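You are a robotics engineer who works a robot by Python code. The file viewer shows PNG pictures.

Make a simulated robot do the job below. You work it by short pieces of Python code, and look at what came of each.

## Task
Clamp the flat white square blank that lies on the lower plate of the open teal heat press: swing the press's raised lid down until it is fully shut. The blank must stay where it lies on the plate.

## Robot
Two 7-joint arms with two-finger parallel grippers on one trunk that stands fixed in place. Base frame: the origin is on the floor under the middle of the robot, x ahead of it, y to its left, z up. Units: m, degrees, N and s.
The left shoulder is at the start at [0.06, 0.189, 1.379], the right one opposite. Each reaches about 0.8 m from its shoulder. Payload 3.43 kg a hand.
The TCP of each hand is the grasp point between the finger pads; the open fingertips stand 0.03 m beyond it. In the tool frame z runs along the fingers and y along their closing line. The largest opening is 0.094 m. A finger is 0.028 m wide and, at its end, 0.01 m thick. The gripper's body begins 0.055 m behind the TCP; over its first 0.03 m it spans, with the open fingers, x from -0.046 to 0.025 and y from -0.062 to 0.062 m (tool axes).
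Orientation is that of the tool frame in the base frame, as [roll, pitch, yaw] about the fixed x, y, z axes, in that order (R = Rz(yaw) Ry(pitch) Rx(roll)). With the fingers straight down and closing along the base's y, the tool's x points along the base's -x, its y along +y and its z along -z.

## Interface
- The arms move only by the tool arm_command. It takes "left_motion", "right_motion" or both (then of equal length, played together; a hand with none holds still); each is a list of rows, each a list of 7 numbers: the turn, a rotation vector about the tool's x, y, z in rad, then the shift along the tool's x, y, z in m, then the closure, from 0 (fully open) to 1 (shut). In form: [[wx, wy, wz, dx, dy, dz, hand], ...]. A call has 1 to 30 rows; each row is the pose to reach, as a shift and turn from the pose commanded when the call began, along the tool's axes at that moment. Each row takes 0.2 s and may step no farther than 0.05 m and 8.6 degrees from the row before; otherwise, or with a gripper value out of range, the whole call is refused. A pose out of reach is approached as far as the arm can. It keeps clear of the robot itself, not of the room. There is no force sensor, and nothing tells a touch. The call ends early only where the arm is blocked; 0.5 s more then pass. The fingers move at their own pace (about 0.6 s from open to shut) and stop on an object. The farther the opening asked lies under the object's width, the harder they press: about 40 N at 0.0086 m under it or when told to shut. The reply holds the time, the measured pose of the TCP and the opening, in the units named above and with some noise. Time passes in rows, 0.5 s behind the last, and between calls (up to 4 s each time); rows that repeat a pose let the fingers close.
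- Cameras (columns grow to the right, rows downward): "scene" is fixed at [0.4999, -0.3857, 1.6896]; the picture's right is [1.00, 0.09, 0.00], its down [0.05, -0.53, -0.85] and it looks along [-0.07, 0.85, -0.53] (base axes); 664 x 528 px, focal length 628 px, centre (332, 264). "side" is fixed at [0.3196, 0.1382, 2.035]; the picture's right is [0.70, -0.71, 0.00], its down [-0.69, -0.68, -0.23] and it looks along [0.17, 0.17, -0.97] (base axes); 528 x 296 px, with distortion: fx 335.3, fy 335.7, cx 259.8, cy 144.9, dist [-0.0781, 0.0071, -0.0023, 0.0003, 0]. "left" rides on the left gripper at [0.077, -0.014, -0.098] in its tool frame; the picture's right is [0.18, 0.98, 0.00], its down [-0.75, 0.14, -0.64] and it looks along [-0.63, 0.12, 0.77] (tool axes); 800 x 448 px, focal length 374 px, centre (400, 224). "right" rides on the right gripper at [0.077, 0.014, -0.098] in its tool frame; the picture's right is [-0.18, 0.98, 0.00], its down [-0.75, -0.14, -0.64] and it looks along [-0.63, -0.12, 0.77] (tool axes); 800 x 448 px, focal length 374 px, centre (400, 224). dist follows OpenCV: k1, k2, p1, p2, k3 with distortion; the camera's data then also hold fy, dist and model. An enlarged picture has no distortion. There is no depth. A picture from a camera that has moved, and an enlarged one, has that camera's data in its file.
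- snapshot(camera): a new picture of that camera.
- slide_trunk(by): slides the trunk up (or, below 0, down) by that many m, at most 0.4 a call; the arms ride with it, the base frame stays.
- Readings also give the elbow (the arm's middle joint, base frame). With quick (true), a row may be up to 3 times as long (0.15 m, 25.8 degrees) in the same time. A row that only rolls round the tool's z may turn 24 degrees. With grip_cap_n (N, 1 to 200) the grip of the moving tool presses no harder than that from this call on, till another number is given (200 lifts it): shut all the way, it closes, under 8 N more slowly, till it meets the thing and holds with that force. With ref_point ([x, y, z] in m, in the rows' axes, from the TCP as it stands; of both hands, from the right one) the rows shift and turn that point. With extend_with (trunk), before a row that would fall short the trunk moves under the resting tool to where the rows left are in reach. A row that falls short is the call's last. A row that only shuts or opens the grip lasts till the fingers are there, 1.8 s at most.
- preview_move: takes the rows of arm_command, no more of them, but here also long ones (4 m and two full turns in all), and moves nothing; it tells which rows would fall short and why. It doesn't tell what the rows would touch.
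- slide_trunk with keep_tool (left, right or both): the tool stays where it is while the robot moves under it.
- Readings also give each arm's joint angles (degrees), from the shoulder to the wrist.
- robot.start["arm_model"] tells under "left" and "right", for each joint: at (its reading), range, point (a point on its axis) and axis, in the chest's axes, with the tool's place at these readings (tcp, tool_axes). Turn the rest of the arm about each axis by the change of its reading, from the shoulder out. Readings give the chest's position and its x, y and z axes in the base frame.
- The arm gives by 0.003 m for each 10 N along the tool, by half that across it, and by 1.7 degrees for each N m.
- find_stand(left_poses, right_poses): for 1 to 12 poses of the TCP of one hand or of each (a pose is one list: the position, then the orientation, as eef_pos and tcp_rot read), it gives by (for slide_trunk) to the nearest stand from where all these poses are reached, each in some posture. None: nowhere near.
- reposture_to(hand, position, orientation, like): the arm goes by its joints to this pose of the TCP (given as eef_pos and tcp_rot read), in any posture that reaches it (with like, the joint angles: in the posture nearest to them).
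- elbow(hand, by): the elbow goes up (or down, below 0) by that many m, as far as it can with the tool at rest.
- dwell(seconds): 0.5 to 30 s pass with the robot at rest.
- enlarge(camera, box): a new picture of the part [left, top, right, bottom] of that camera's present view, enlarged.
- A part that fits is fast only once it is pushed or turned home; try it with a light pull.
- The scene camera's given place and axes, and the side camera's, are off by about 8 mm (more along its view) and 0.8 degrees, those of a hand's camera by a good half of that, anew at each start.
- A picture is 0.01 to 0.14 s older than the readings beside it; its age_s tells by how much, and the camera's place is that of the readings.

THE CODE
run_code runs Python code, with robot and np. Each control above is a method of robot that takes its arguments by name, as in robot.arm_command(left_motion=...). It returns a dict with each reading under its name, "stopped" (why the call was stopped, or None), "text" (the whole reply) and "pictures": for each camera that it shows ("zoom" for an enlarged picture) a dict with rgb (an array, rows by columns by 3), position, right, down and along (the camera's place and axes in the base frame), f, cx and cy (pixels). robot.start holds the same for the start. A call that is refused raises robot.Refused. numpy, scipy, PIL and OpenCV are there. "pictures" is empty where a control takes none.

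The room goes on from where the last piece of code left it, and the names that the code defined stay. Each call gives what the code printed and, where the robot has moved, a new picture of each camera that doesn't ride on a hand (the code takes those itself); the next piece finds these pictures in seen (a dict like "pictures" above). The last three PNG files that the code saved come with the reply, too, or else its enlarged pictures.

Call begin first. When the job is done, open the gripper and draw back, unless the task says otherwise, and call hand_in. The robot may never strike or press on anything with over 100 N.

Request:
begin()

```text
The code runs in /workdir/runs/start0.
clock: 0.0
left_eef_pos: [0.2491, 0.33, 1.3542]
left_tcp_rot: [-180.0, 0.0, 180.0]
left_grip_width: 0.0942
left_joint angles: [36.6, -8.4, 4.2, 131.7, 0.0, 52.6, -36.6]
left_elbow: [0.0582, 0.1857, 1.6978]
right_eef_pos: [0.283, 0.0475, 1.3551]
right_tcp_rot: [179.9, 0.1, 180.0]
right_grip_width: 0.0942
right_joint angles: [-46.5, 10.3, -3.2, 118.3, 0.0, 54.7, 46.5]
right_elbow: [0.1175, -0.1287, 1.6867]
trunk travel left (down, up): [-0.951, 0.039]
chest position: [0.0018, 0.0014, 1.378]
chest axes: [[1.0, 0.0, -0.0004], [0.0, 1.0, -0.0008], [0.0004, 0.0008, 1.0]]
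at 0 s; pictures: scene, side
```

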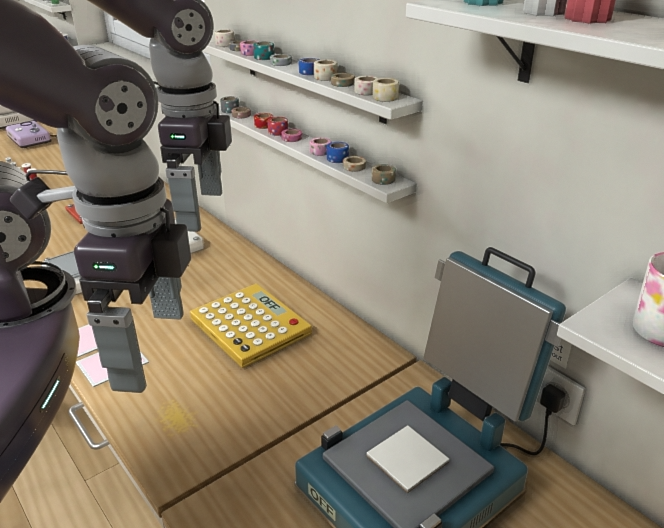

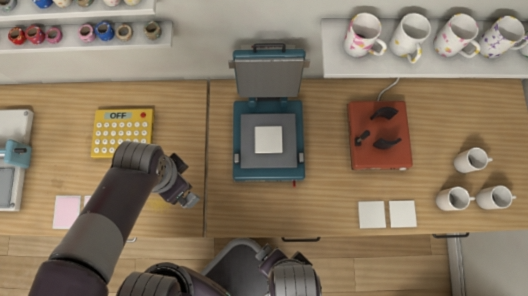

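```python
import json
print({k:v for k,v in robot.start.items() if k not in('pictures','text')})
from PIL import Image
def save(p,n): Image.fromarray(p['rgb']).save(n)
for k,p in robot.start['pictures'].items(): print(k,{a:b for a,b in p.items() if a!='rgb'})
z1=robot.enlarge(camera='scene',box=[280,220,600,528])['pictures']['zoom']
z2=robot.enlarge(camera='side',box=[200,30,340,200])['pictures']['zoom']
for p in (z1,z2): print(p['rgb'].shape,{a:b for a,b in p.items() if a!='rgb'})
save(z1,'z1.png');save(z2,'z2.png')
```

```text
{'stopped': None, 'clock': 0.0, 'left_eef_pos': [0.2491, 0.33, 1.3542], 'left_tcp_rot': [-180.0, 0.0, 180.0], 'left_grip_width': 0.0942, 'left_joint angles': [36.6, -8.4, 4.2, 131.7, 0.0, 52.6, -36.6], 'left_elbow': [0.0582, 0.1857, 1.6978], 'right_eef_pos': [0.283, 0.0475, 1.3551], 'right_tcp_rot': [179.9, 0.1, 180.0], 'right_grip_width': 0.0942, 'right_joint angles': [-46.5, 10.3, -3.2, 118.3, 0.0, 54.7, 46.5], 'right_elbow': [0.1175, -0.1287, 1.6867], 'trunk travel left (down, up)': [-0.951, 0.039], 'chest position': [0.0018, 0.0014, 1.378], 'chest axes': [[1.0, 0.0, -0.0004], [0.0, 1.0, -0.0008], [0.0004, 0.0008, 1.0]], 'arm_model': {'left': {'at': [36.58, -8.43, 4.19, 131.67, 0.01, 52.57, -36.59], 'range': [[-129.0, 129.0], [-18.0, 155.0], [-26.0, 95.0], [2.0, 147.0], [-164.0, 164.0], [-115.0, 55.0], [-172.0, 172.0]], 'point': [[0.0595, 0.1878, -0.0994], [0.0595, 0.1877, 0.0006], [0.0407, 0.1737, 0.1576], [0.059, 0.1872, 0.3185], [0.1312, 0.2407, 0.2935], [0.2485, 0.3279, 0.1819], [0.2485, 0.3279, 0.1119]], 'axis': [[-0.0004, -0.0008, 1.0], [-0.5959, 0.803, 0.0004], [-0.5959, 0.803, 0.0004], [-0.5959, 0.803, 0.0004], [-0.6379, -0.4737, 0.6071], [-0.596, 0.803, 0.0004], [-0.0004, -0.0007, 1.0]], 'slides': [False, False, False, False, False,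 False, False], 'tcp': [0.2486, 0.328, -0.0231], 'tool_axes': [[-1.0, 0.0001, -0.0004], [0.0001, 1.0, 0.0007], [0.0004, 0.0007, -1.0]]}, 'right': {'at': [-46.54, 10.26, -3.17, 118.25, 0.01, 54.66, 46.54], 'range': [[-129.0, 129.0], [-18.0, 155.0], [-26.0, 95.0], [2.0, 147.0], [-164.0, 164.0], [-115.0, 55.0], [-172.0, 172.0]], 'point': [[0.0595, -0.1899, -0.0997], [0.0595, -0.19, 0.0003], [0.0789, -0.1696, 0.1565], [0.116, -0.1305, 0.3098], [0.1783, -0.0647, 0.2881], [0.2816, 0.0443, 0.1819], [0.2816, 0.0444, 0.1119]], 'axis': [[0.0004, 0.0008, -1.0], [-0.7259, 0.6878, 0.0003], [-0.7259, 0.6878, 0.0003], [-0.7259, 0.6878, 0.0003], [0.5613, 0.5926, -0.5777], [-0.7259, 0.6879, 0.0004], [0.0004, 0.001, -1.0]], 'slides': [False, False, False, False, False, False, False], 'tcp': [0.2816, 0.0445, -0.0231], 'tool_axes': [[-1.0, 0.0, -0.0004], [0.0, 1.0, 0.001], [0.0004, 0.001, -1.0]]}}}
scene {'position': array([ 0.4999, -0.3857,  1.6896]), 'right': array([0.9962, 0.0868, 0.    ]), 'down': array([ 0.0458, -0.5254, -0.8496]), 'along': array([-0.0738,  0.8464, -0.5274]), 'f': 628.3, 'cx': 332.0, 'cy': 264.0, 'age_s': 0.062}
right {'position': array([0.2044, 0.0625, 1.4535]), 'right': array([ 1.837e-01,  9.830e-01, -1.000e-04]), 'down': array([ 0.7535, -0.1407,  0.6422]), 'along': array([ 0.6312, -0.1181, -0.7666]), 'f': 373.7, 'cx': 400.0, 'cy': 224.0, 'age_s': 0.016}
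left {'position': array([0.1742, 0.3151, 1.4527]), 'right': array([-0.1831,  0.9831, -0.0016]), 'down': array([0.7536, 0.1414, 0.6419]), 'along': array([ 0.6313,  0.1163, -0.7668]), 'f': 373.7, 'cx': 400.0, 'cy': 224.0, 'age_s': 0.017}
side {'position': array([0.3196, 0.1382, 2.035 ]), 'right': array([ 0.7023, -0.7119,  0.    ]), 'down': array([-0.692 , -0.6826, -0.235 ]), 'along': array([ 0.1673,  0.1651, -0.972 ]), 'f': 335.3, 'cx': 259.8, 'cy': 144.9, 'fy': 335.7, 'dist': array([-0.0781,  0.0071, -0.0023,  0.0003,  0.    ]), 'model': 'radial', 'age_s': 0.057}
(528, 664, 3) {'position': array([ 0.4999, -0.3857,  1.6896]), 'right': array([0.9962, 0.0868, 0.    ]), 'down': array([ 0.0458, -0.5254, -0.8496]), 'along': array([-0.0738,  0.8464, -0.5274]), 'f': 1077.1, 'cx': 146.9, 'cy': 75.4, 'age_s': 0.062}
(296, 528, 3) {'position': array([0.3196, 0.1382, 2.035 ]), 'right': array([ 0.7023, -0.7119,  0.    ]), 'down': array([-0.692 , -0.6826, -0.235 ]), 'along': array([ 0.1673,  0.1651, -0.972 ]), 'f': 579.2, 'cx': 246.0, 'cy': 200.3, 'age_s': 0.057}
at 0 s; pictures: z1.png, z2.png
```

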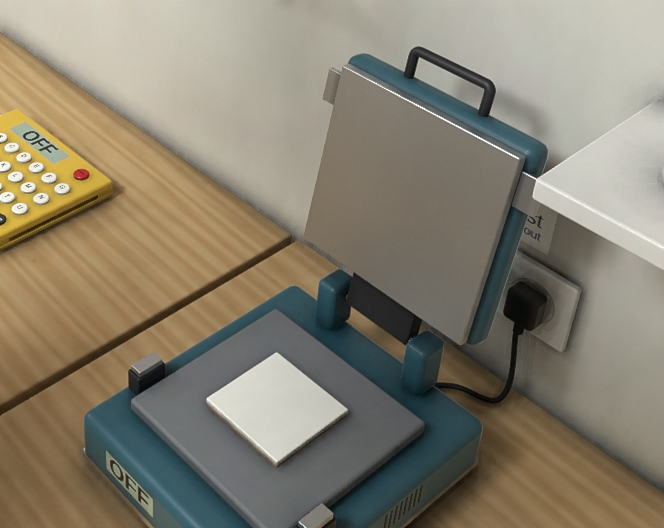

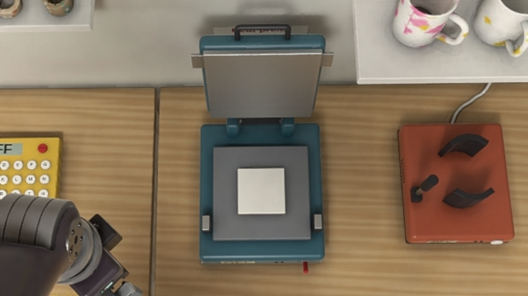

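```python
zs=robot.enlarge(camera='scene',box=[420,230,580,360])['pictures']['zoom']
zt=robot.enlarge(camera='side',box=[220,34,320,90])['pictures']['zoom']
save(zs,'zs.png');save(zt,'zt.png')
r=robot.snapshot(camera='right')['pictures']['right']; save(r,'r.png')
for p in (zs,zt): print(p['rgb'].shape,{a:b for a,b in p.items() if a!='rgb'})
```

```text
(528, 664, 3) {'position': array([ 0.4999, -0.3857,  1.6896]), 'right': array([0.9962, 0.0868, 0.    ]), 'down': array([ 0.0458, -0.5254, -0.8496]), 'along': array([-0.0738,  0.8464, -0.5274]), 'f': 2551.9, 'cx': -350.3, 'cy': 138.1, 'age_s': 0.062}
(296, 528, 3) {'position': array([0.3196, 0.1382, 2.035 ]), 'right': array([ 0.7023, -0.7119,  0.    ]), 'down': array([-0.692 , -0.6826, -0.235 ]), 'along': array([ 0.1673,  0.1651, -0.972 ]), 'f': 1748.4, 'cx': 210.3, 'cy': 582.6, 'age_s': 0.057}
at 0 s; pictures: zs.png, zt.png, r.png
```

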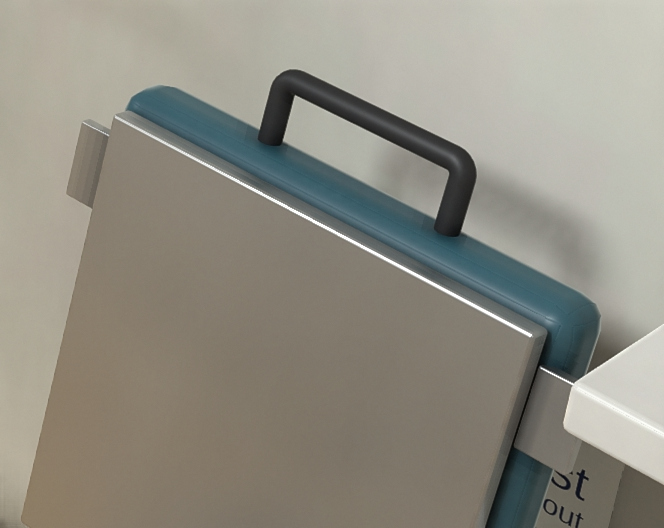

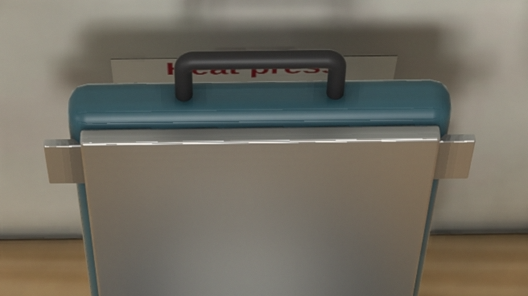

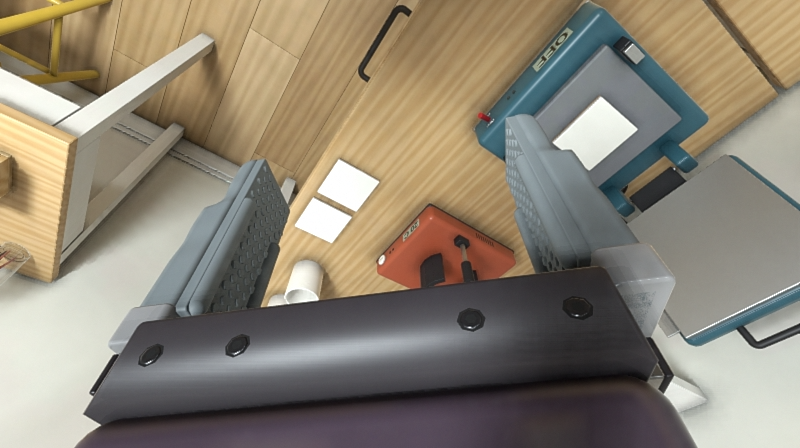

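```python
np.set_printoptions(precision=4,suppress=True)
def ray(p,uv):
    d=np.array(p['along'])+np.array(p['right'])*(uv[0]-p['cx'])/p['f']+np.array(p['down'])*(uv[1]-p['cy'])/p.get('fy',p['f'])
    return np.array(p['position']),d/np.linalg.norm(d)
def tri(*obs):
    A=np.zeros((3,3));b=np.zeros(3);rs=[ray(*o) for o in obs]
    for o,d in rs:
        M=np.eye(3)-np.outer(d,d);A+=M;b+=M@o
    x=np.linalg.solve(A,b)
    return x,[round(float(np.linalg.norm(np.cross(x-o,d))),4) for o,d in rs]
def proj(p,x):
    v=np.array(x)-p['position'];z=v@p['along']
    return np.array([p['cx']+p['f']*(v@p['right'])/z,p['cy']+p['f']*(v@p['down'])/z])
P={}
for n,a,b in [('bl_BL',(z1,(276,352)),(z2,(237.5,168.5))),('bl_BR',(z1,(349,409)),(z2,(284,168))),('bl_FR',(z1,(279,462)),(z2,(285.5,213))),('bl_FL',(z1,(206,401)),(z2,(238.5,213.5))),
 ('hL',(zs,(287,80)),(zt,(184,60))),('hR',(zs,(464,157)),(zt,(337,58))),('fL',(zs,(270,141)),(zt,(184,95))),('fR',(zs,(447,231)),(zt,(335,93))),
 ('upL',(zs,(116,114)),(zt,(82,144))),('upR',(zs,(533,336)),(zt,(439,141))),
 ('upbL',(z1,(305,238)),(z2,(210,118))),('upbR',(z1,(463,344)),(z2,(312,117))),
 ('plBL',(z1,(276,309)),(z2,(214,147))),('plBR',(z1,(425,424)),(z2,(307,146))),('plFL',(z1,(132,403)),(z2,(213,240))),
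 ('postL',(z1,(335,277)),(z2,(233,124))),('postR',(z1,(425,340)),(z2,(288,123))),
 ('latchL',(z1,(146,363)),(z2,(206,222))),('latchR',(z1,(317,514)),(z2,(318,221))),
 ('shelf',(z1,(537,180)),(z2,(357,79)))]:
    P[n],e=tri(a,b);print(n,P[n],e)
```

```text
bl_BL [0.5582 0.3953 0.8814] [0.004, 0.004]
bl_BR [0.626  0.3268 0.8833] [0.0037, 0.0037]
bl_FR [0.5587 0.2584 0.8859] [0.0039, 0.0039]
bl_FL [0.4911 0.3264 0.8816] [0.0035, 0.0035]
hL [0.671  0.5011 1.1757] [0.0046, 0.0046]
hR [0.7279 0.4405 1.181 ] [0.0045, 0.0045]
fL [0.6667 0.4969 1.1496] [0.0051, 0.0051]
fR [0.7262 0.4373 1.1498] [0.0045, 0.0045]
upL [0.607  0.5176 1.1465] [0.0056, 0.0056]
upR [0.7466 0.3766 1.1466] [0.0042, 0.0042]
upbL [0.5834 0.4947 0.947 ] [0.0064, 0.0064]
upbR [0.7237 0.3485 0.9551] [0.0045, 0.0045]
plBL [0.5594 0.4663 0.8716] [0.0045, 0.0045]
plBR [0.6992 0.328  0.8686] [0.0035, 0.0035]
plFL [0.4185 0.3266 0.871 ] [0.0049, 0.0049]
postL [0.6131 0.4587 0.9273] [0.0076, 0.0076]
postR [0.6946 0.3811 0.9235] [0.0076, 0.0076]
latchL [0.4309 0.3587 0.8931] [0.0033, 0.0033]
latchR [0.5895 0.1993 0.8974] [0.0031, 0.0031]
shelf [0.7365 0.2968 1.1842] [0.0044, 0.0044]
at 0 s; pictures: none, as the robot has not moved
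```

```python
from scipy.spatial.transform import Rotation as Rot, Slerp
U=np.array([np.cos(np.radians(44.7)),np.sin(np.radians(44.7)),0]);Z=np.array([0,0,1.]);V=np.cross(Z,U)
def W(u,v,z): return u*U+v*V+z*Z
def uvz(x): return np.array([x@U,x@V,x[2]])
for n in P: print(n,uvz(P[n]))
last=dict(robot.start)
def meas(h,r=None):
    r=r or last
    return np.array(r[h+'_eef_pos']),Rot.from_euler('xyz',r[h+'_tcp_rot'],degrees=True)
cmd={h:meas(h) for h in('left','right')}; grip={'left':0.,'right':0.}
def ori(pitch):
    p=np.radians(pitch);z=np.cos(p)*U-np.sin(p)*Z;x=V
    return Rot.from_matrix(np.c_[x,np.cross(z,x),z])
def rows_for(h,poses,g=None):
    p0,R0=cmd[h];g=grip[h] if g is None else g
    return [list(map(float,np.r_[(R0.inv()*R).as_rotvec(),R0.inv().apply(p-p0),g])) for p,R in poses]
def line(a,b,step=0.03,ang=6):
    n=max(1,int(np.ceil(max(np.linalg.norm(b[0]-a[0])/step,np.degrees((a[1].inv()*b[1]).magnitude())/ang))))
    s=Slerp([0,1],Rot.concatenate([a[1],b[1]]))
    return [(a[0]+(b[0]-a[0])*t,s(t)) for t in np.arange(1,n+1)/n]
def play(h,poses,g=None,**kw):
    global last
    for i in range(0,len(poses),30):
        ch=poses[i:i+30]
        r=robot.arm_command(**{h+'_motion':rows_for(h,ch,g)},**kw);last=r
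        if g is not None: grip[h]=g
        cmd[h]=ch[-1]
        p,R=meas(h)
        print(h,'uvz',uvz(p),'err',uvz(p-cmd[h][0]),'rot err',np.degrees((R*cmd[h][1].inv()).as_rotvec()).round(2),'w',r[h+'_grip_width'],'stopped',r['stopped'])
        if r['stopped']:
            print(r['text']);cmd[h]=(p,R);break
    return r
def go(h,p,R=None,step=0.03,ang=6,g=None,**kw):
    R=cmd[h][1] if R is None else R
    return play(h,line(cmd[h],(np.array(p,float),R),step,ang),g,**kw)
def snap(c,n=None):
    p=robot.snapshot(camera=c)['pictures'][c]
    if n: save(p,n)
    return p
def zoom(c,box,n=None):
    p=robot.enlarge(camera=c,box=box)['pictures']['zoom']
    if n: save(p,n)
    return p
v0=-0.158
H=np.array([0.765,0.905])
for pit in (30,40):
    poses=[(W(0.70,v0,1.30),ori(pit))]+[(W(H[0]-0.28*np.cos(np.radians(a)),v0,H[1]+0.28*np.sin(np.radians(a))),ori(pit)) for a in (103,90,70,50,30,15,3)]
    print(robot.preview_move(left_motion=rows_for('left',poses))['text'])
```

```text
bl_BL [ 0.6748 -0.1116  0.8814]
bl_BR [ 0.6748 -0.2081  0.8833]
bl_FR [ 0.5789 -0.2093  0.8859]
bl_FL [ 0.5786 -0.1135  0.8816]
hL [ 0.8294 -0.1158  1.1757]
hR [ 0.8273 -0.1989  1.181 ]
fL [ 0.8234 -0.1157  1.1496]
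fR [ 0.8238 -0.1999  1.1498]
upL [ 0.7955 -0.0591  1.1465]
upR [ 0.7956 -0.2575  1.1466]
upbL [ 0.7627 -0.0588  0.947 ]
upbR [ 0.7595 -0.2613  0.9551]
plBL [ 0.7256 -0.062   0.8716]
plBR [ 0.7276 -0.2587  0.8686]
plFL [ 0.5272 -0.0622  0.871 ]
postL [ 0.7584 -0.1052  0.9273]
postR [ 0.7618 -0.2177  0.9235]
latchL [ 0.5586 -0.0481  0.8931]
latchR [ 0.5592 -0.273   0.8974]
shelf [ 0.7323 -0.3071  1.1842]
left hand would fall short: row 6, 7, 8 (row 6: the arm would meet the other arm; short by 0.033 m and 0.0 degrees; another posture of the arm reaches the last pose; with extend_with the robot looks for a place from which the rows are in reach)
left hand would fall short: row 7, 8 (row 7: the arm would meet the other arm; short by 0.055 m and 0.0 degrees; the last pose is in reach with the trunk moved by -0.4 m; with extend_with the robot looks for a place from which the rows are in reach)
at 0 s; pictures: scene, side
```

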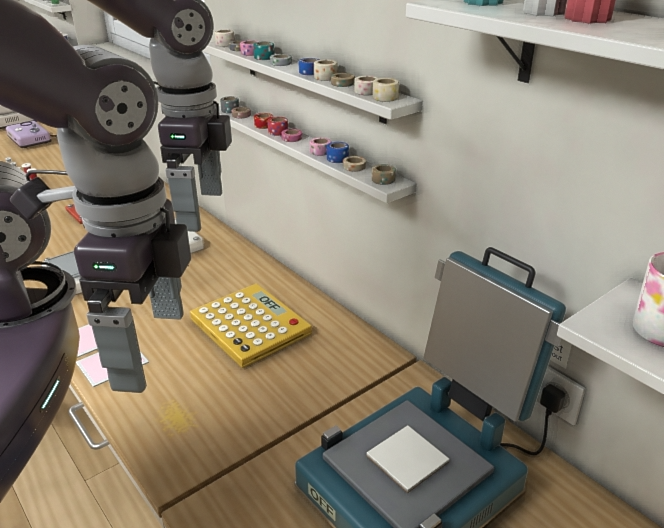

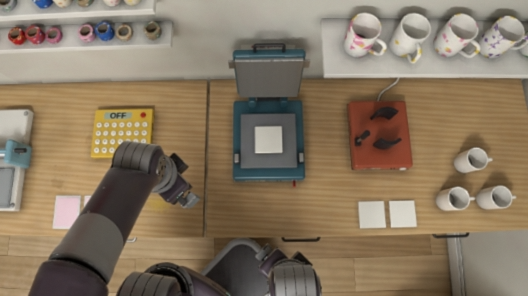

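```python
R0=Rot.from_matrix(np.diag([-1.,1,-1]))
def look(yaw,tilt): return Rot.from_euler('z',yaw,degrees=True)*Rot.from_euler('y',-tilt,degrees=True)*R0
tgt=(np.array([0.47,-0.14,1.22]),look(80,36))
ps=line(cmd['right'],tgt,0.03,6)
t=robot.preview_move(right_motion=rows_for('right',ps))['text'];print(t)
if 'fall short' not in t or 'no row' in t.lower():
    play('right',ps);print(last['right_joint angles'],last['right_elbow'])
    r1=snap('right','r1.png')
```

```text
every row is in reach
right uvz [ 0.2321 -0.432   1.221 ] err [-0.0035 -0.0019  0.001 ] rot err [-0.21 -0.05  0.04] w 0.0942 stopped None
[10.5, 27.8, 22.0, 97.0, 52.5, 47.5, -132.2] [0.2725, -0.2277, 1.5943]
at 4 s; pictures: scene, side, r1.png
```

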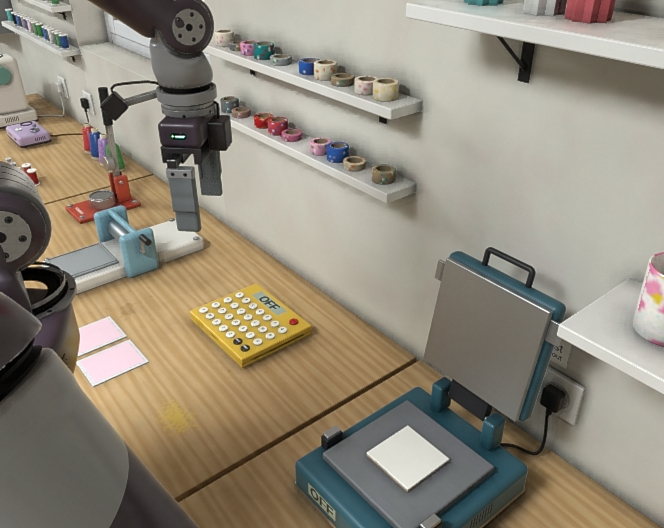

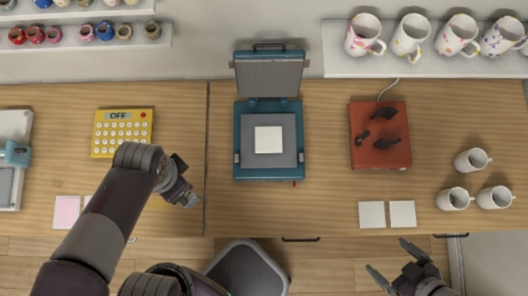

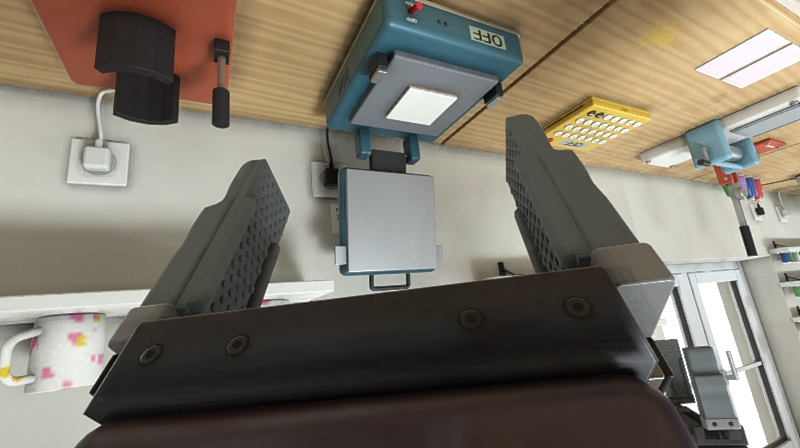

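```python
ra=zoom('right',[310,0,540,180],'ra.png')
rb=zoom('right',[300,150,480,300],'rb.png')
zh=zoom('scene',[415,365,535,465],'zh.png')
```

```text
at 4 s; pictures: ra.png, rb.png, zh.png
```

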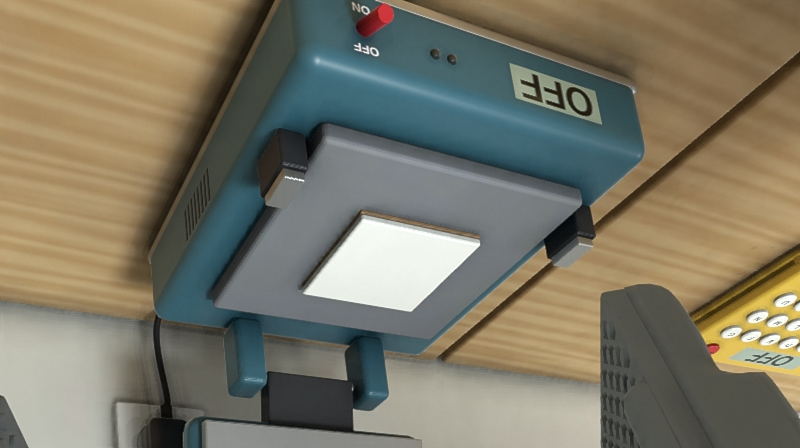

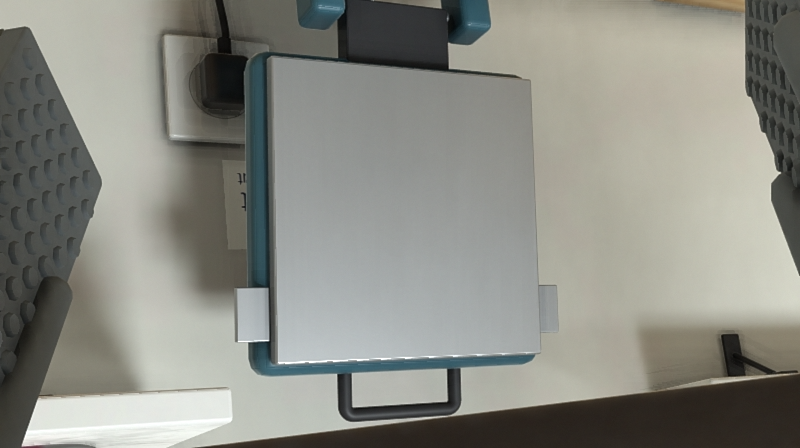

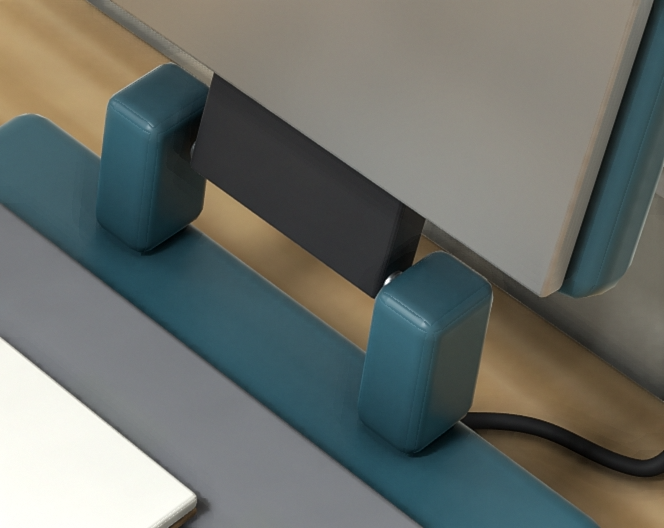

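```python
tgt=(W(0.66,v0,1.27),ori(35))
ps=line(cmd['left'],tgt,0.03,6)
t=robot.preview_move(left_motion=rows_for('left',ps))['text'];print(t)
if 'every row' in t:
    play('left',ps);print(last['left_joint angles'],last['left_elbow'])
    l1=snap('left','l1.png')
```

```text
every row is in reach
left uvz [ 0.6605 -0.1594  1.2708] err [ 0.0005 -0.0014  0.0008] rot err [-0.07 -0.07 -0.3 ] w 0.0942 stopped None
[6.5, 21.6, 35.9, 85.6, -108.9, 32.2, 46.3] [0.2691, 0.2111, 1.5825]
at 8 s; pictures: scene, side, l1.png
```

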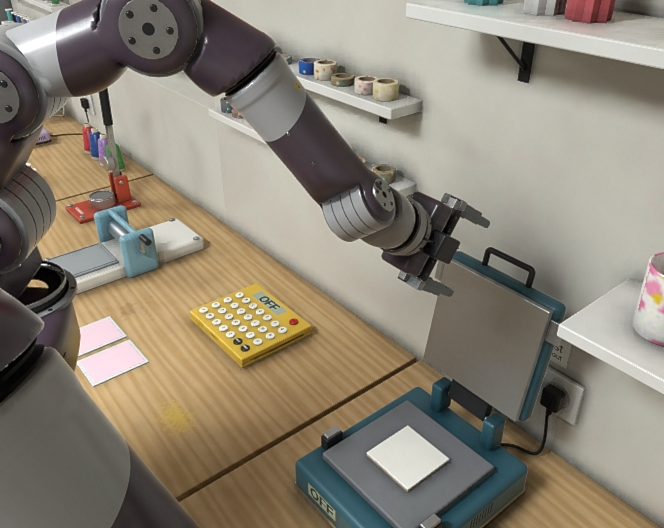

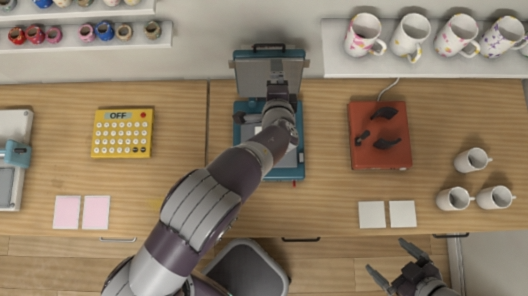

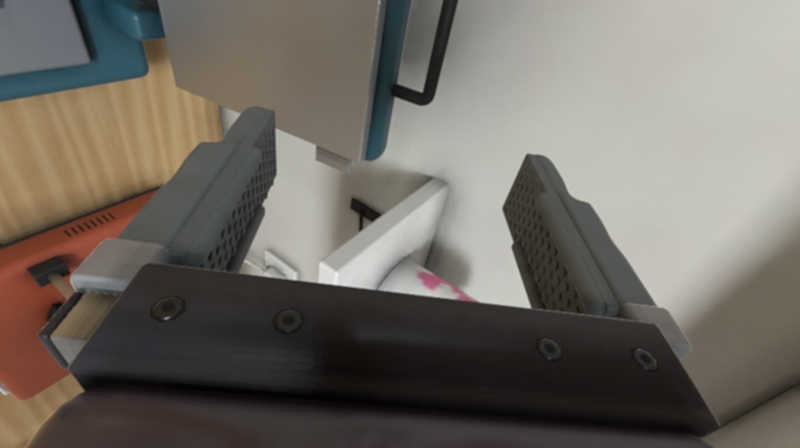

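```python
for n,obs in {'hR':[(zs,(464,157)),(zt,(337,58)),(rb,(346,414)),(l1,(425,98))],'hL':[(zs,(287,80)),(zt,(184,60)),(rb,(454,408))],
 'upR':[(zs,(533,336)),(zt,(439,141)),(rb,(278,362)),(l1,(359,160))],'upbR':[(z1,(463,344)),(rb,(270,57)),(l1,(177,86))]}.items():
    x,e=tri(*obs);print(n,uvz(x),e)
    x,e=tri(*obs[-2:]);print('   ',uvz(x),e)
go('left',W(0.755,v0,1.225),ori(35),step=0.02)
l2=snap('left','l2.png')
s2=zoom('scene',[420,200,600,345],'s2.png')
```

```text
hR [ 0.8276 -0.1944  1.1833] [0.0077, 0.0052, 0.0048, 0.0053]
    [ 0.8287 -0.1893  1.1852] [0.0001, 0.0001]
hL [ 0.8224 -0.1157  1.1838] [0.0084, 0.0031, 0.0058]
    [ 0.8184 -0.1127  1.1867] [0.0006, 0.0006]
upR [ 0.795  -0.253   1.1511] [0.0082, 0.005, 0.0063, 0.0052]
    [ 0.7955 -0.2472  1.1541] [0.0009, 0.0009]
upbR [ 0.7649 -0.2539  0.9545] [0.0085, 0.007, 0.0034]
    [ 0.7602 -0.2491  0.9599] [0.001, 0.001]
left uvz [ 0.754  -0.16    1.2258] err [-0.001  -0.002   0.0008] rot err [-0.07 -0.07 -0.3 ] w 0.0942 stopped None
at 10 s; pictures: scene, side, l2.png, s2.png
```

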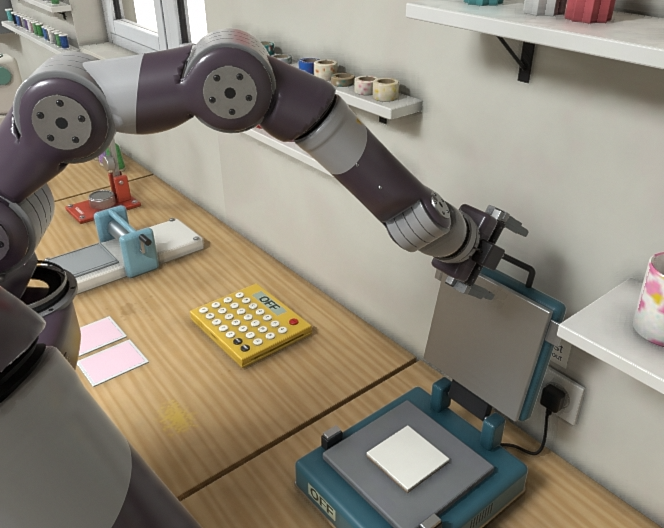

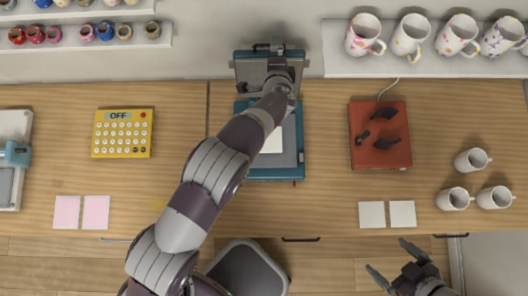

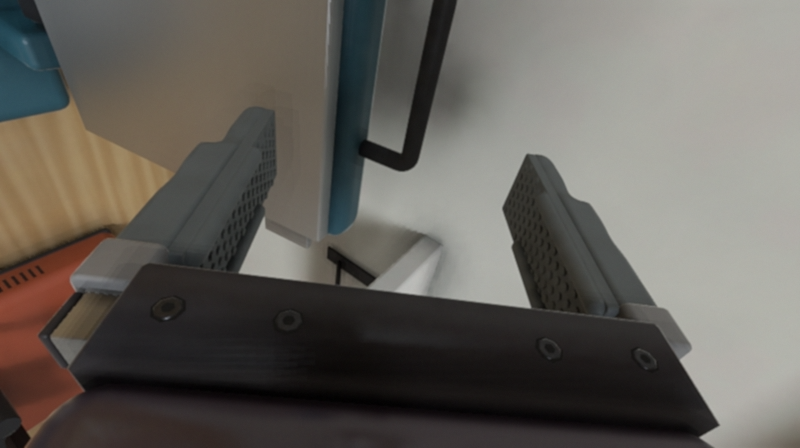

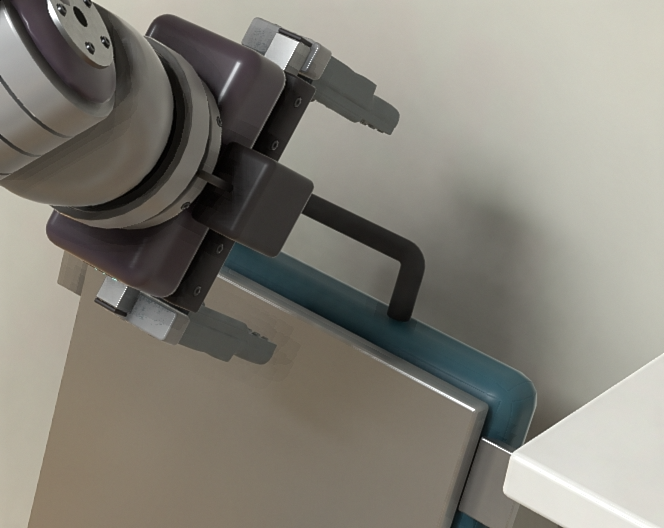

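```python
p,R=meas('left')
for y in(-0.047,0.047):
    for x in(0.014,-0.014): print(x,y,proj(l2,p+R.apply([x,y,0.03])))
for n,obs in {'hR':[(l1,(425,98)),(l2,(406,162))],'fR':[(l1,(394,90)),(l2,(363,149))],'upR':[(l1,(359,160)),(l2,(318,241))],'upbR':[(l1,(177,86)),(l2,(86,129))]}.items():
    x,e=tri(*obs);print(n,uvz(x),e)
print(uvz(tri((l1,(425,98)),(l2,(406,162)),(rb,(346,414)))[0]))
# scene camera check with fingertips
for y in(-0.047,0.047):
    for x in(0.014,-0.014): print(x,y,proj(s2,p+R.apply([x,y,0.03])))
rc=zoom('right',[300,150,480,300],'rc.png')
for y in(-0.047,0.047):
    for x in(0.014,-0.014): print(x,y,proj(rc,p+R.apply([x,y,0.03])))
sd=zoom('side',[220,34,320,90],'sd.png')
for y in(-0.047,0.047):
    for x in(0.014,-0.014): print(x,y,proj(sd,p+R.apply([x,y,0.03])))
```

```text
0.014 -0.047 [275.4619 107.372 ]
-0.014 -0.047 [277.1981 173.579 ]
0.014 0.047 [525.1675 151.0084]
-0.014 0.047 [499.5048 207.8539]
hR [ 0.8213 -0.1862  1.1892] [0.0001, 0.0001]
fR [ 0.8155 -0.188   1.1646] [0.0, 0.0]
upR [ 0.787  -0.2411  1.1614] [0.0003, 0.0003]
upbR [ 0.7546 -0.2436  0.9688] [0.0004, 0.0004]
[ 0.8278 -0.1897  1.1856]
0.014 -0.047 [182.3661 285.5178]
-0.014 -0.047 [235.8838 314.472 ]
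0.014 0.047 [289.7671  82.5282]
-0.014 0.047 [346.0982 107.782 ]
0.014 -0.047 [452.8658 371.561 ]
-0.014 -0.047 [413.5936 373.3838]
0.014 0.047 [427.5268 500.9593]
-0.014 0.047 [389.2275 505.058 ]
0.014 -0.047 [245.3772 188.5633]
-0.014 -0.047 [297.4003 188.6952]
0.014 0.047 [247.986   20.4554]
-0.014 0.047 [303.6893  20.5827]
at 10 s; pictures: rc.png, sd.png
```

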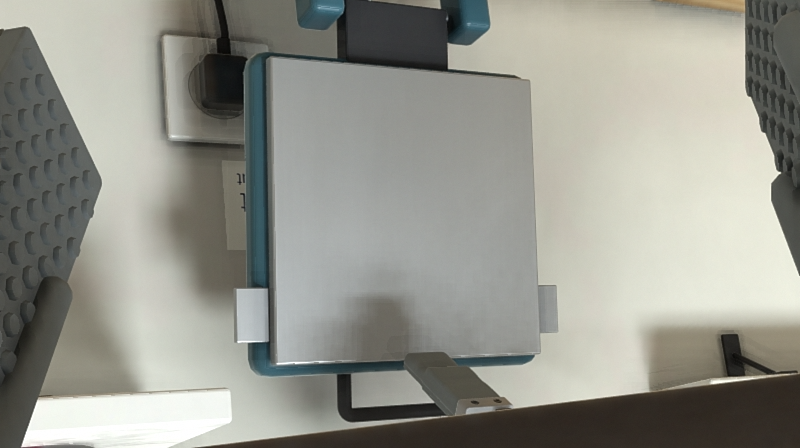

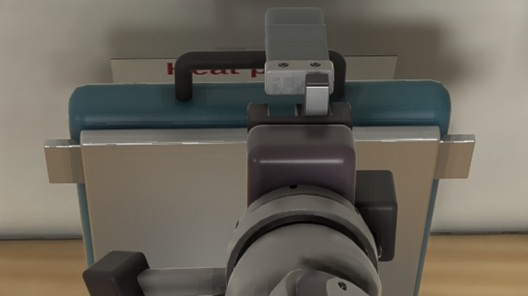

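```python
from scipy.optimize import least_squares
pL,RL=meas('left')
def T(x,y,z=0.03): return pL+RL.apply([x,y,z])
obs=[] # (cam, pic, point name or xyz, uv, sigma in px of that picture)
def add(c,pic,d,s):
    for n,uv in d: obs.append((c,pic,n,np.array(uv,float),s))
add('scene',z1,[('bl_BL',(276,352)),('bl_BR',(349,409)),('bl_FR',(279,462)),('bl_FL',(206,401)),('upbR',(463,344)),('upbL',(305,238)),('latchL',(146,363)),('latchR',(317,514))],1.5)
add('scene',zs,[('hL',(287,80)),('hR',(464,157)),('upL',(116,114)),('upR',(533,336))],3)
add('scene',s2,[(T(-0.014,0.047),(391,135)),(T(-0.014,-0.047),(278,343))],4)
add('scene',zh,[('pinR',(393,283)),('pinL',(196,152))],5)
add('side',z2,[('bl_BL',(237.5,168.5)),('bl_BR',(284,168)),('bl_FR',(285.5,213)),('bl_FL',(238.5,213.5)),('upbL',(210,118)),('upbR',(312,117)),('latchL',(206,222)),('latchR',(318,221))],1.2)
add('side',zt,[('hL',(184,60)),('hR',(337,58)),('upL',(82,144)),('upR',(439,141))],2.5)
add('side',sd,[(T(0.014,0.056),(266,8)),(T(-0.014,0.056),(322,8))],4)
add('right',ra,[('bl_BR',(304,293)),('bl_BL',(411,311)),('bl_FL',(480,241)),('bl_FR',(363,217)),('latchR',(286,193)),('latchL',(571,256)),('pinR',(264,384)),('pinL',(355,394))],2)
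add('right',rb,[('hR',(346,414)),('hL',(454,408)),('upR',(278,362)),('upL',(540,353)),('upbR',(270,57)),('upbL',(531,80))],2)
add('right',rc,[(T(0.014,-0.056),(446,353)),(T(-0.014,-0.056),(406,354))],4)
add('right',r,[('bl_FL',(601,97)),('bl_BL',(637,128)),('bl_BR',(590,172))],1.5)
add('left',l1,[('hR',(425,98)),('upR',(359,160)),('upbR',(177,86))],1.5)
add('left',l2,[('hR',(406,162)),('upR',(318,241)),('upbR',(86,129)),(T(.014,-.047),(274,111)),(T(-.014,-.047),(276,176)),(T(.014,.047),(528,154)),(T(-.014,.047),(503,208))],1.5)
cams=['scene','side','left','right'];sig={'scene':(.008,.8),'side':(.008,.8),'left':(.004,.45),'right':(.004,.45)}
names=sorted({o[2] for o in obs if isinstance(o[2],str)})
def fix(pic,c6):
    A=np.c_[pic['right'],pic['down'],pic['along']];B=A@Rot.from_rotvec(c6[3:]).as_matrix()
    q=dict(pic);q['position']=np.array(pic['position'])+A@c6[:3];q['right'],q['down'],q['along']=B.T;return q
def res(x):
    C={c:x[6*i:6*i+6] for i,c in enumerate(cams)};X={n:x[24+3*i:27+3*i] for i,n in enumerate(names)}
    o=[(proj(fix(pic,C[c]),X[n] if isinstance(n,str) else n)-uv)/s for c,pic,n,uv,s in obs]
    for c in cams: o+= [C[c][:3]/sig[c][0],C[c][3:]/np.radians(sig[c][1])]
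    return np.concatenate(o)
x0=np.r_[np.zeros(24),np.concatenate([P.get(n,W(.76,-.16,.91)) for n in names])]
sol=least_squares(res,x0,loss='soft_l1')
C={c:sol.x[6*i:6*i+6] for i,c in enumerate(cams)};X={n:sol.x[24+3*i:27+3*i] for i,n in enumerate(names)}
for c in cams: print(c,C[c][:3],np.degrees(C[c][3:]))
for n in names: print(n,uvz(X[n]))
rr=res(sol.x);print(np.sqrt(np.mean(rr**2)),[(o[0],o[2],rr[2*i:2*i+2].round(1)) for i,o in enumerate(obs) if np.abs(rr[2*i:2*i+2]).max()>1.5])
```

```text
scene [-0.0011 -0.0002  0.0004] [ 0.57   -0.9473 -0.3373]
side [ 0.     -0.0018 -0.0017] [ 0.0267 -0.6137  0.0351]
left [ 0.0001 -0.0015  0.0019] [-0.0735 -0.2041  0.1581]
right [ 0.0016  0.0039 -0.004 ] [0.0977 0.3964 0.0134]
bl_BL [ 0.6695 -0.0972  0.8922]
bl_BR [ 0.6705 -0.1926  0.8935]
bl_FL [ 0.5747 -0.0989  0.8905]
bl_FR [ 0.5769 -0.1933  0.8914]
hL [ 0.8199 -0.1035  1.1894]
hR [ 0.8209 -0.1854  1.1891]
latchL [ 0.5547 -0.0343  0.902 ]
latchR [ 0.5583 -0.2576  0.9016]
pinL [ 0.7519 -0.1113  0.9279]
pinR [ 0.7584 -0.1904  0.9253]
upL [ 0.7877 -0.0466  1.1586]
upR [ 0.7897 -0.2432  1.1579]
upbL [ 0.7545 -0.0455  0.9627]
upbR [ 0.7567 -0.2448  0.964 ]
0.48497028147903537 [('scene', 'hR', array([0.1, 2.3])), ('left', array([0.6951, 0.4427, 1.2471]), array([-0.8,  1.5]))]
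at 10 s; pictures: none, as the robot has not moved
```

```python
def onv(pic,uv,v):
    o,d=ray(pic,uv);t=(v-o@V)/(d@V);return uvz(o+t*d)
f=fix(zh,C['scene'])
for v in(-0.18,-0.185,-0.19): print('pin',onv(f,(393,281),v))
for n,uv in {'arm front-bottom R':(376,297),'arm front-top R':(402,203),'arm back-top R':(426,217)}.items(): print(n,onv(f,uv,-0.183))
for n,uv in {'arm front-bottom L':(193,168),'arm front top L':(214,73)}.items(): print(n,onv(f,uv,-0.107))
for n,uv in {'post top front':(424,328),'post top back':(492,287),'post bot front':(412,454)}.items(): print(n,onv(f,uv,-0.211))
rh=zoom('right',[345,120,435,180],'rh.png')
sh=zoom('scene',[465,395,515,440],'sh.png')
```

```text
pin [ 0.7743 -0.18    0.908 ]
pin [ 0.7666 -0.185   0.9168]
pin [ 0.7588 -0.19    0.9256]
arm front-bottom R [ 0.7617 -0.183   0.9113]
arm front-top R [ 0.7673 -0.183   0.9485]
arm back-top R [ 0.782  -0.183   0.9336]
arm front-bottom L [ 0.7592 -0.107   0.9126]
arm front top L [ 0.7641 -0.107   0.9517]
post top front [ 0.7473 -0.211   0.9292]
post top back [ 0.7814 -0.211   0.9251]
post bot front [ 0.7533 -0.211   0.8695]
at 10 s; pictures: rh.png, sh.png
```

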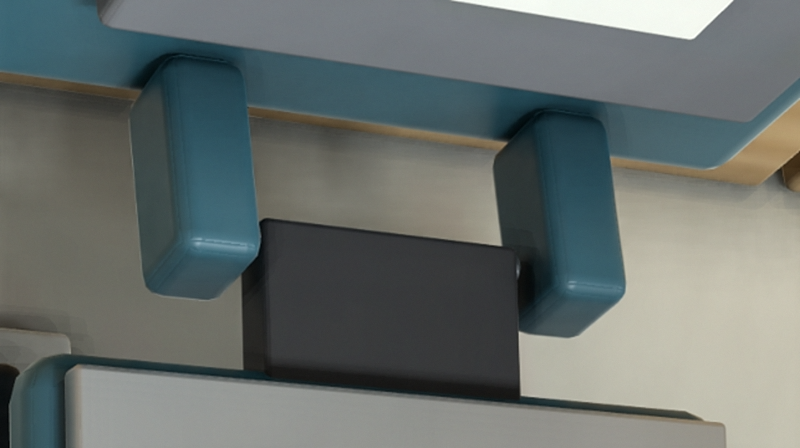

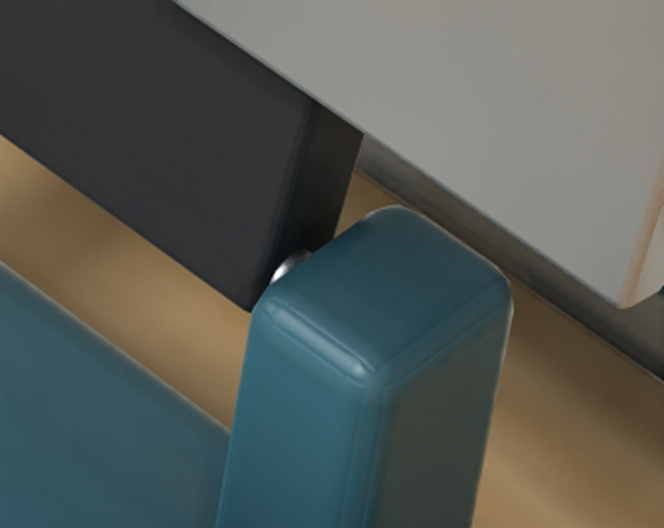

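```python
v0=-0.1445;H=np.array([0.7675,0.914]);bar0=np.array([0.8204,1.189])
RAD=np.linalg.norm(bar0-H);A0=np.degrees(np.arctan2(bar0[1]-H[1],H[0]-bar0[0]));print(RAD,A0)
def barpos(a,rad=None): 
    rad=rad or RAD
    return W(H[0]-rad*np.cos(np.radians(a)),v0,H[1]+rad*np.sin(np.radians(a)))
def hold(a,pit=30,dz=0.015,rad=None):
    R=ori(pit);return (barpos(a,rad)-R.apply([0,0,dz]),R)
print(robot.preview_move(left_motion=rows_for('left',[hold(a) for a in [A0,90,80,70,60,50,40,30,20,10,0,-2]]))['text'])
play('left',[cmd['left']]*2,g=0.70,grip_cap_n=20)
go('left',*hold(A0,30,0.055),step=0.012,ang=2)
l3=snap('left','l3.png');s3=zoom('scene',[440,215,570,320],'s3.png')
p,R=meas('left')
print('bar R corner predicted',proj(fix(l3,C['left']),X['hR']),'mid',proj(fix(l3,C['left']),barpos(A0)),'bar in tool',R.inv().apply(barpos(A0)-p))
```

```text
0.2800418004512898 100.88861806710504
every row is in reach
left uvz [ 0.7539 -0.1602  1.2244] err [-0.0011 -0.0022 -0.0006] rot err [-0.14  0.28 -0.1 ] w 0.0286 stopped None
left uvz [ 0.7719 -0.1451  1.2167] err [-0.0009 -0.0006  0.0002] rot err [ 0.    0.14 -0.1 ] w 0.0286 stopped None
bar R corner predicted [386.1514 206.7208] mid [399.4367 134.7231] bar in tool [0.0006 0.0004 0.0559]
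at 15 s; pictures: scene, side, l3.png, s3.png
```

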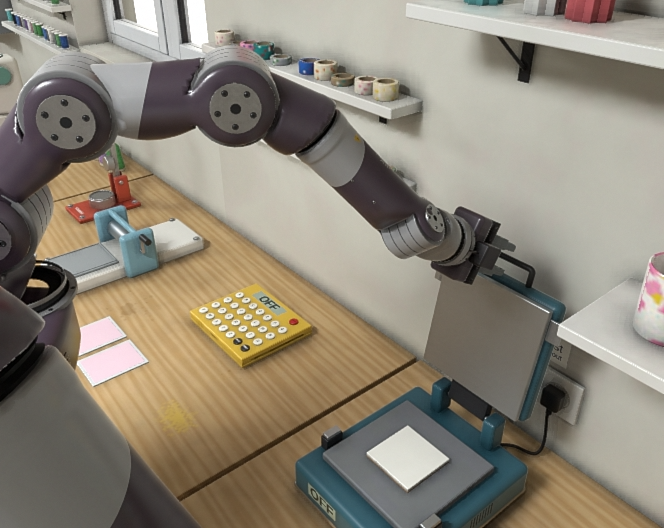

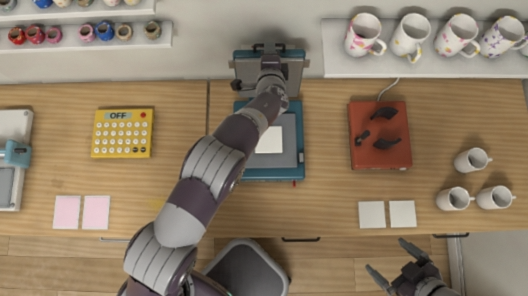

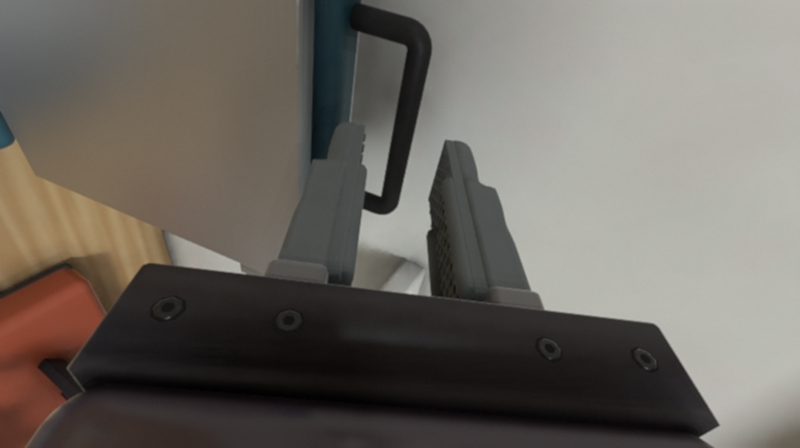

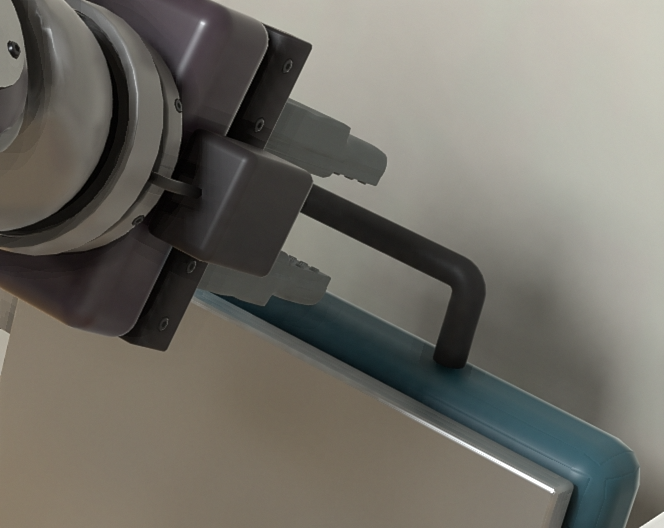

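```python
print(proj(fix(l3,C['left']),X['hL']))
play('left',[cmd['left']]*2,g=0.76)
p,R=hold(A0,30,0.015)
go('left',p+R.apply([0,0.0015,0]),R,step=0.006)
l4=snap('left','l4.png');s4=zoom('scene',[450,225,560,310],'s4.png')
p,R=meas('left')
print('bar R corner predicted',proj(fix(l4,C['left']),X['hR']),proj(fix(l4,C['left']),X['hL']),'bar in tool',R.inv().apply(barpos(A0)-p))
```

```text
[419.2092  35.7391]
left uvz [ 0.7725 -0.1452  1.2164] err [-0.0003 -0.0007 -0.0001] rot err [-0.14  0.28 -0.1 ] w 0.0237 stopped None
left uvz [ 0.8072 -0.1451  1.1982] err [-0.001  -0.0006  0.0004] rot err [-0.07 -0.07 -0.2 ] w 0.0227 stopped None
bar R corner predicted [378.5893 265.2216] [417.9844  73.623 ] bar in tool [ 0.0007 -0.0013  0.0161]
at 17 s; pictures: scene, side, l4.png, s4.png
```

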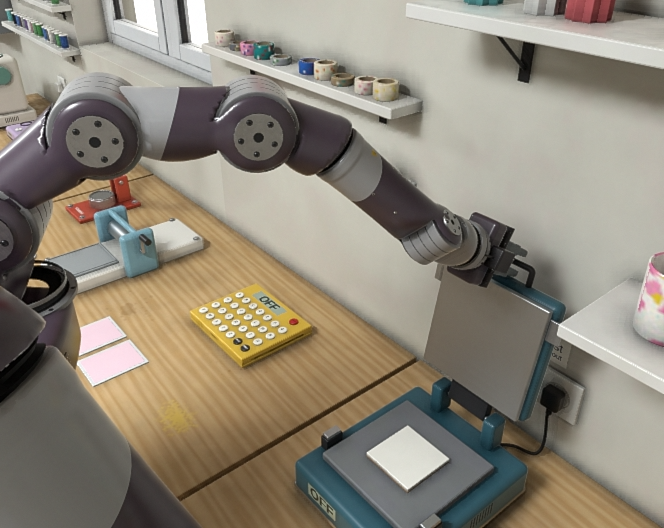

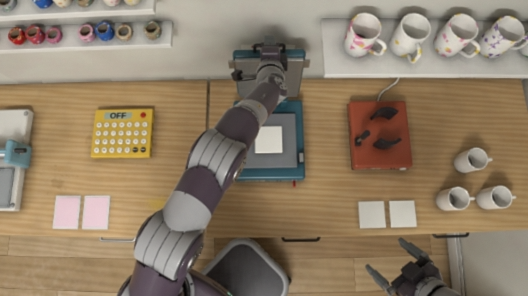

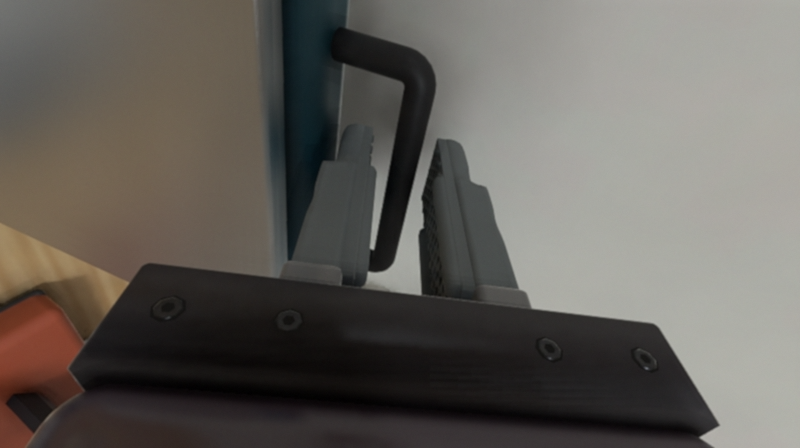

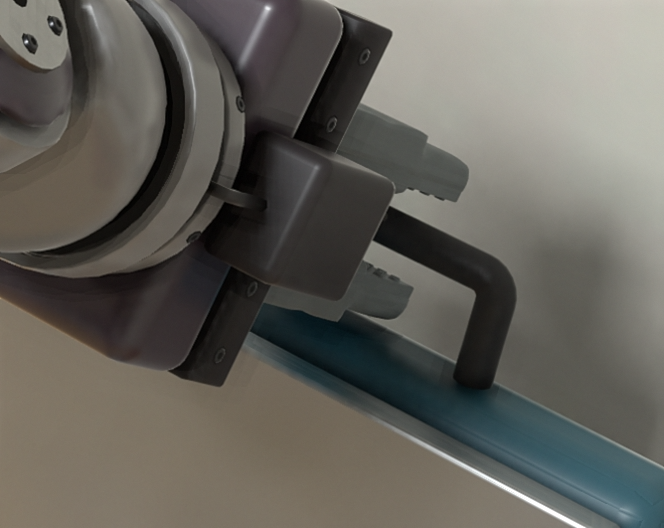

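```python
DZ=0.013
go('left',*hold(A0,30,DZ),step=0.003)
play('left',[cmd['left']]*6,g=1.0,grip_cap_n=20)
l5=snap('left','l5.png')
def arc(a,b,st=1.5,**kw):
    n=int(np.ceil(abs(a-b)/st));return play('left',[hold(x,30,DZ) for x in np.linspace(a,b,n+1)[1:]],**kw)
if last['left_grip_width']>0.005:
    arc(A0,90,1.0)
    l6=snap('left','l6.png');s6=zoom('scene',[400,215,600,375],'s6.png')
```

```text
left uvz [ 0.8087 -0.1469  1.1966] err [-0.0004 -0.0024  0.0011] rot err [-0.07 -0.07 -0.2 ] w 0.0227 stopped None
left uvz [ 0.809  -0.1474  1.1969] err [-0.0001 -0.0029  0.0014] rot err [ 0.28 -0.   -0.3 ] w 0.0097 stopped None
left uvz [ 0.7566 -0.1457  1.2023] err [ 0.0004 -0.0012  0.0018] rot err [ 0.35 -0.22 -0.4 ] w 0.0097 stopped None
at 22 s; pictures: scene, side, l5.png, l6.png, s6.png
```

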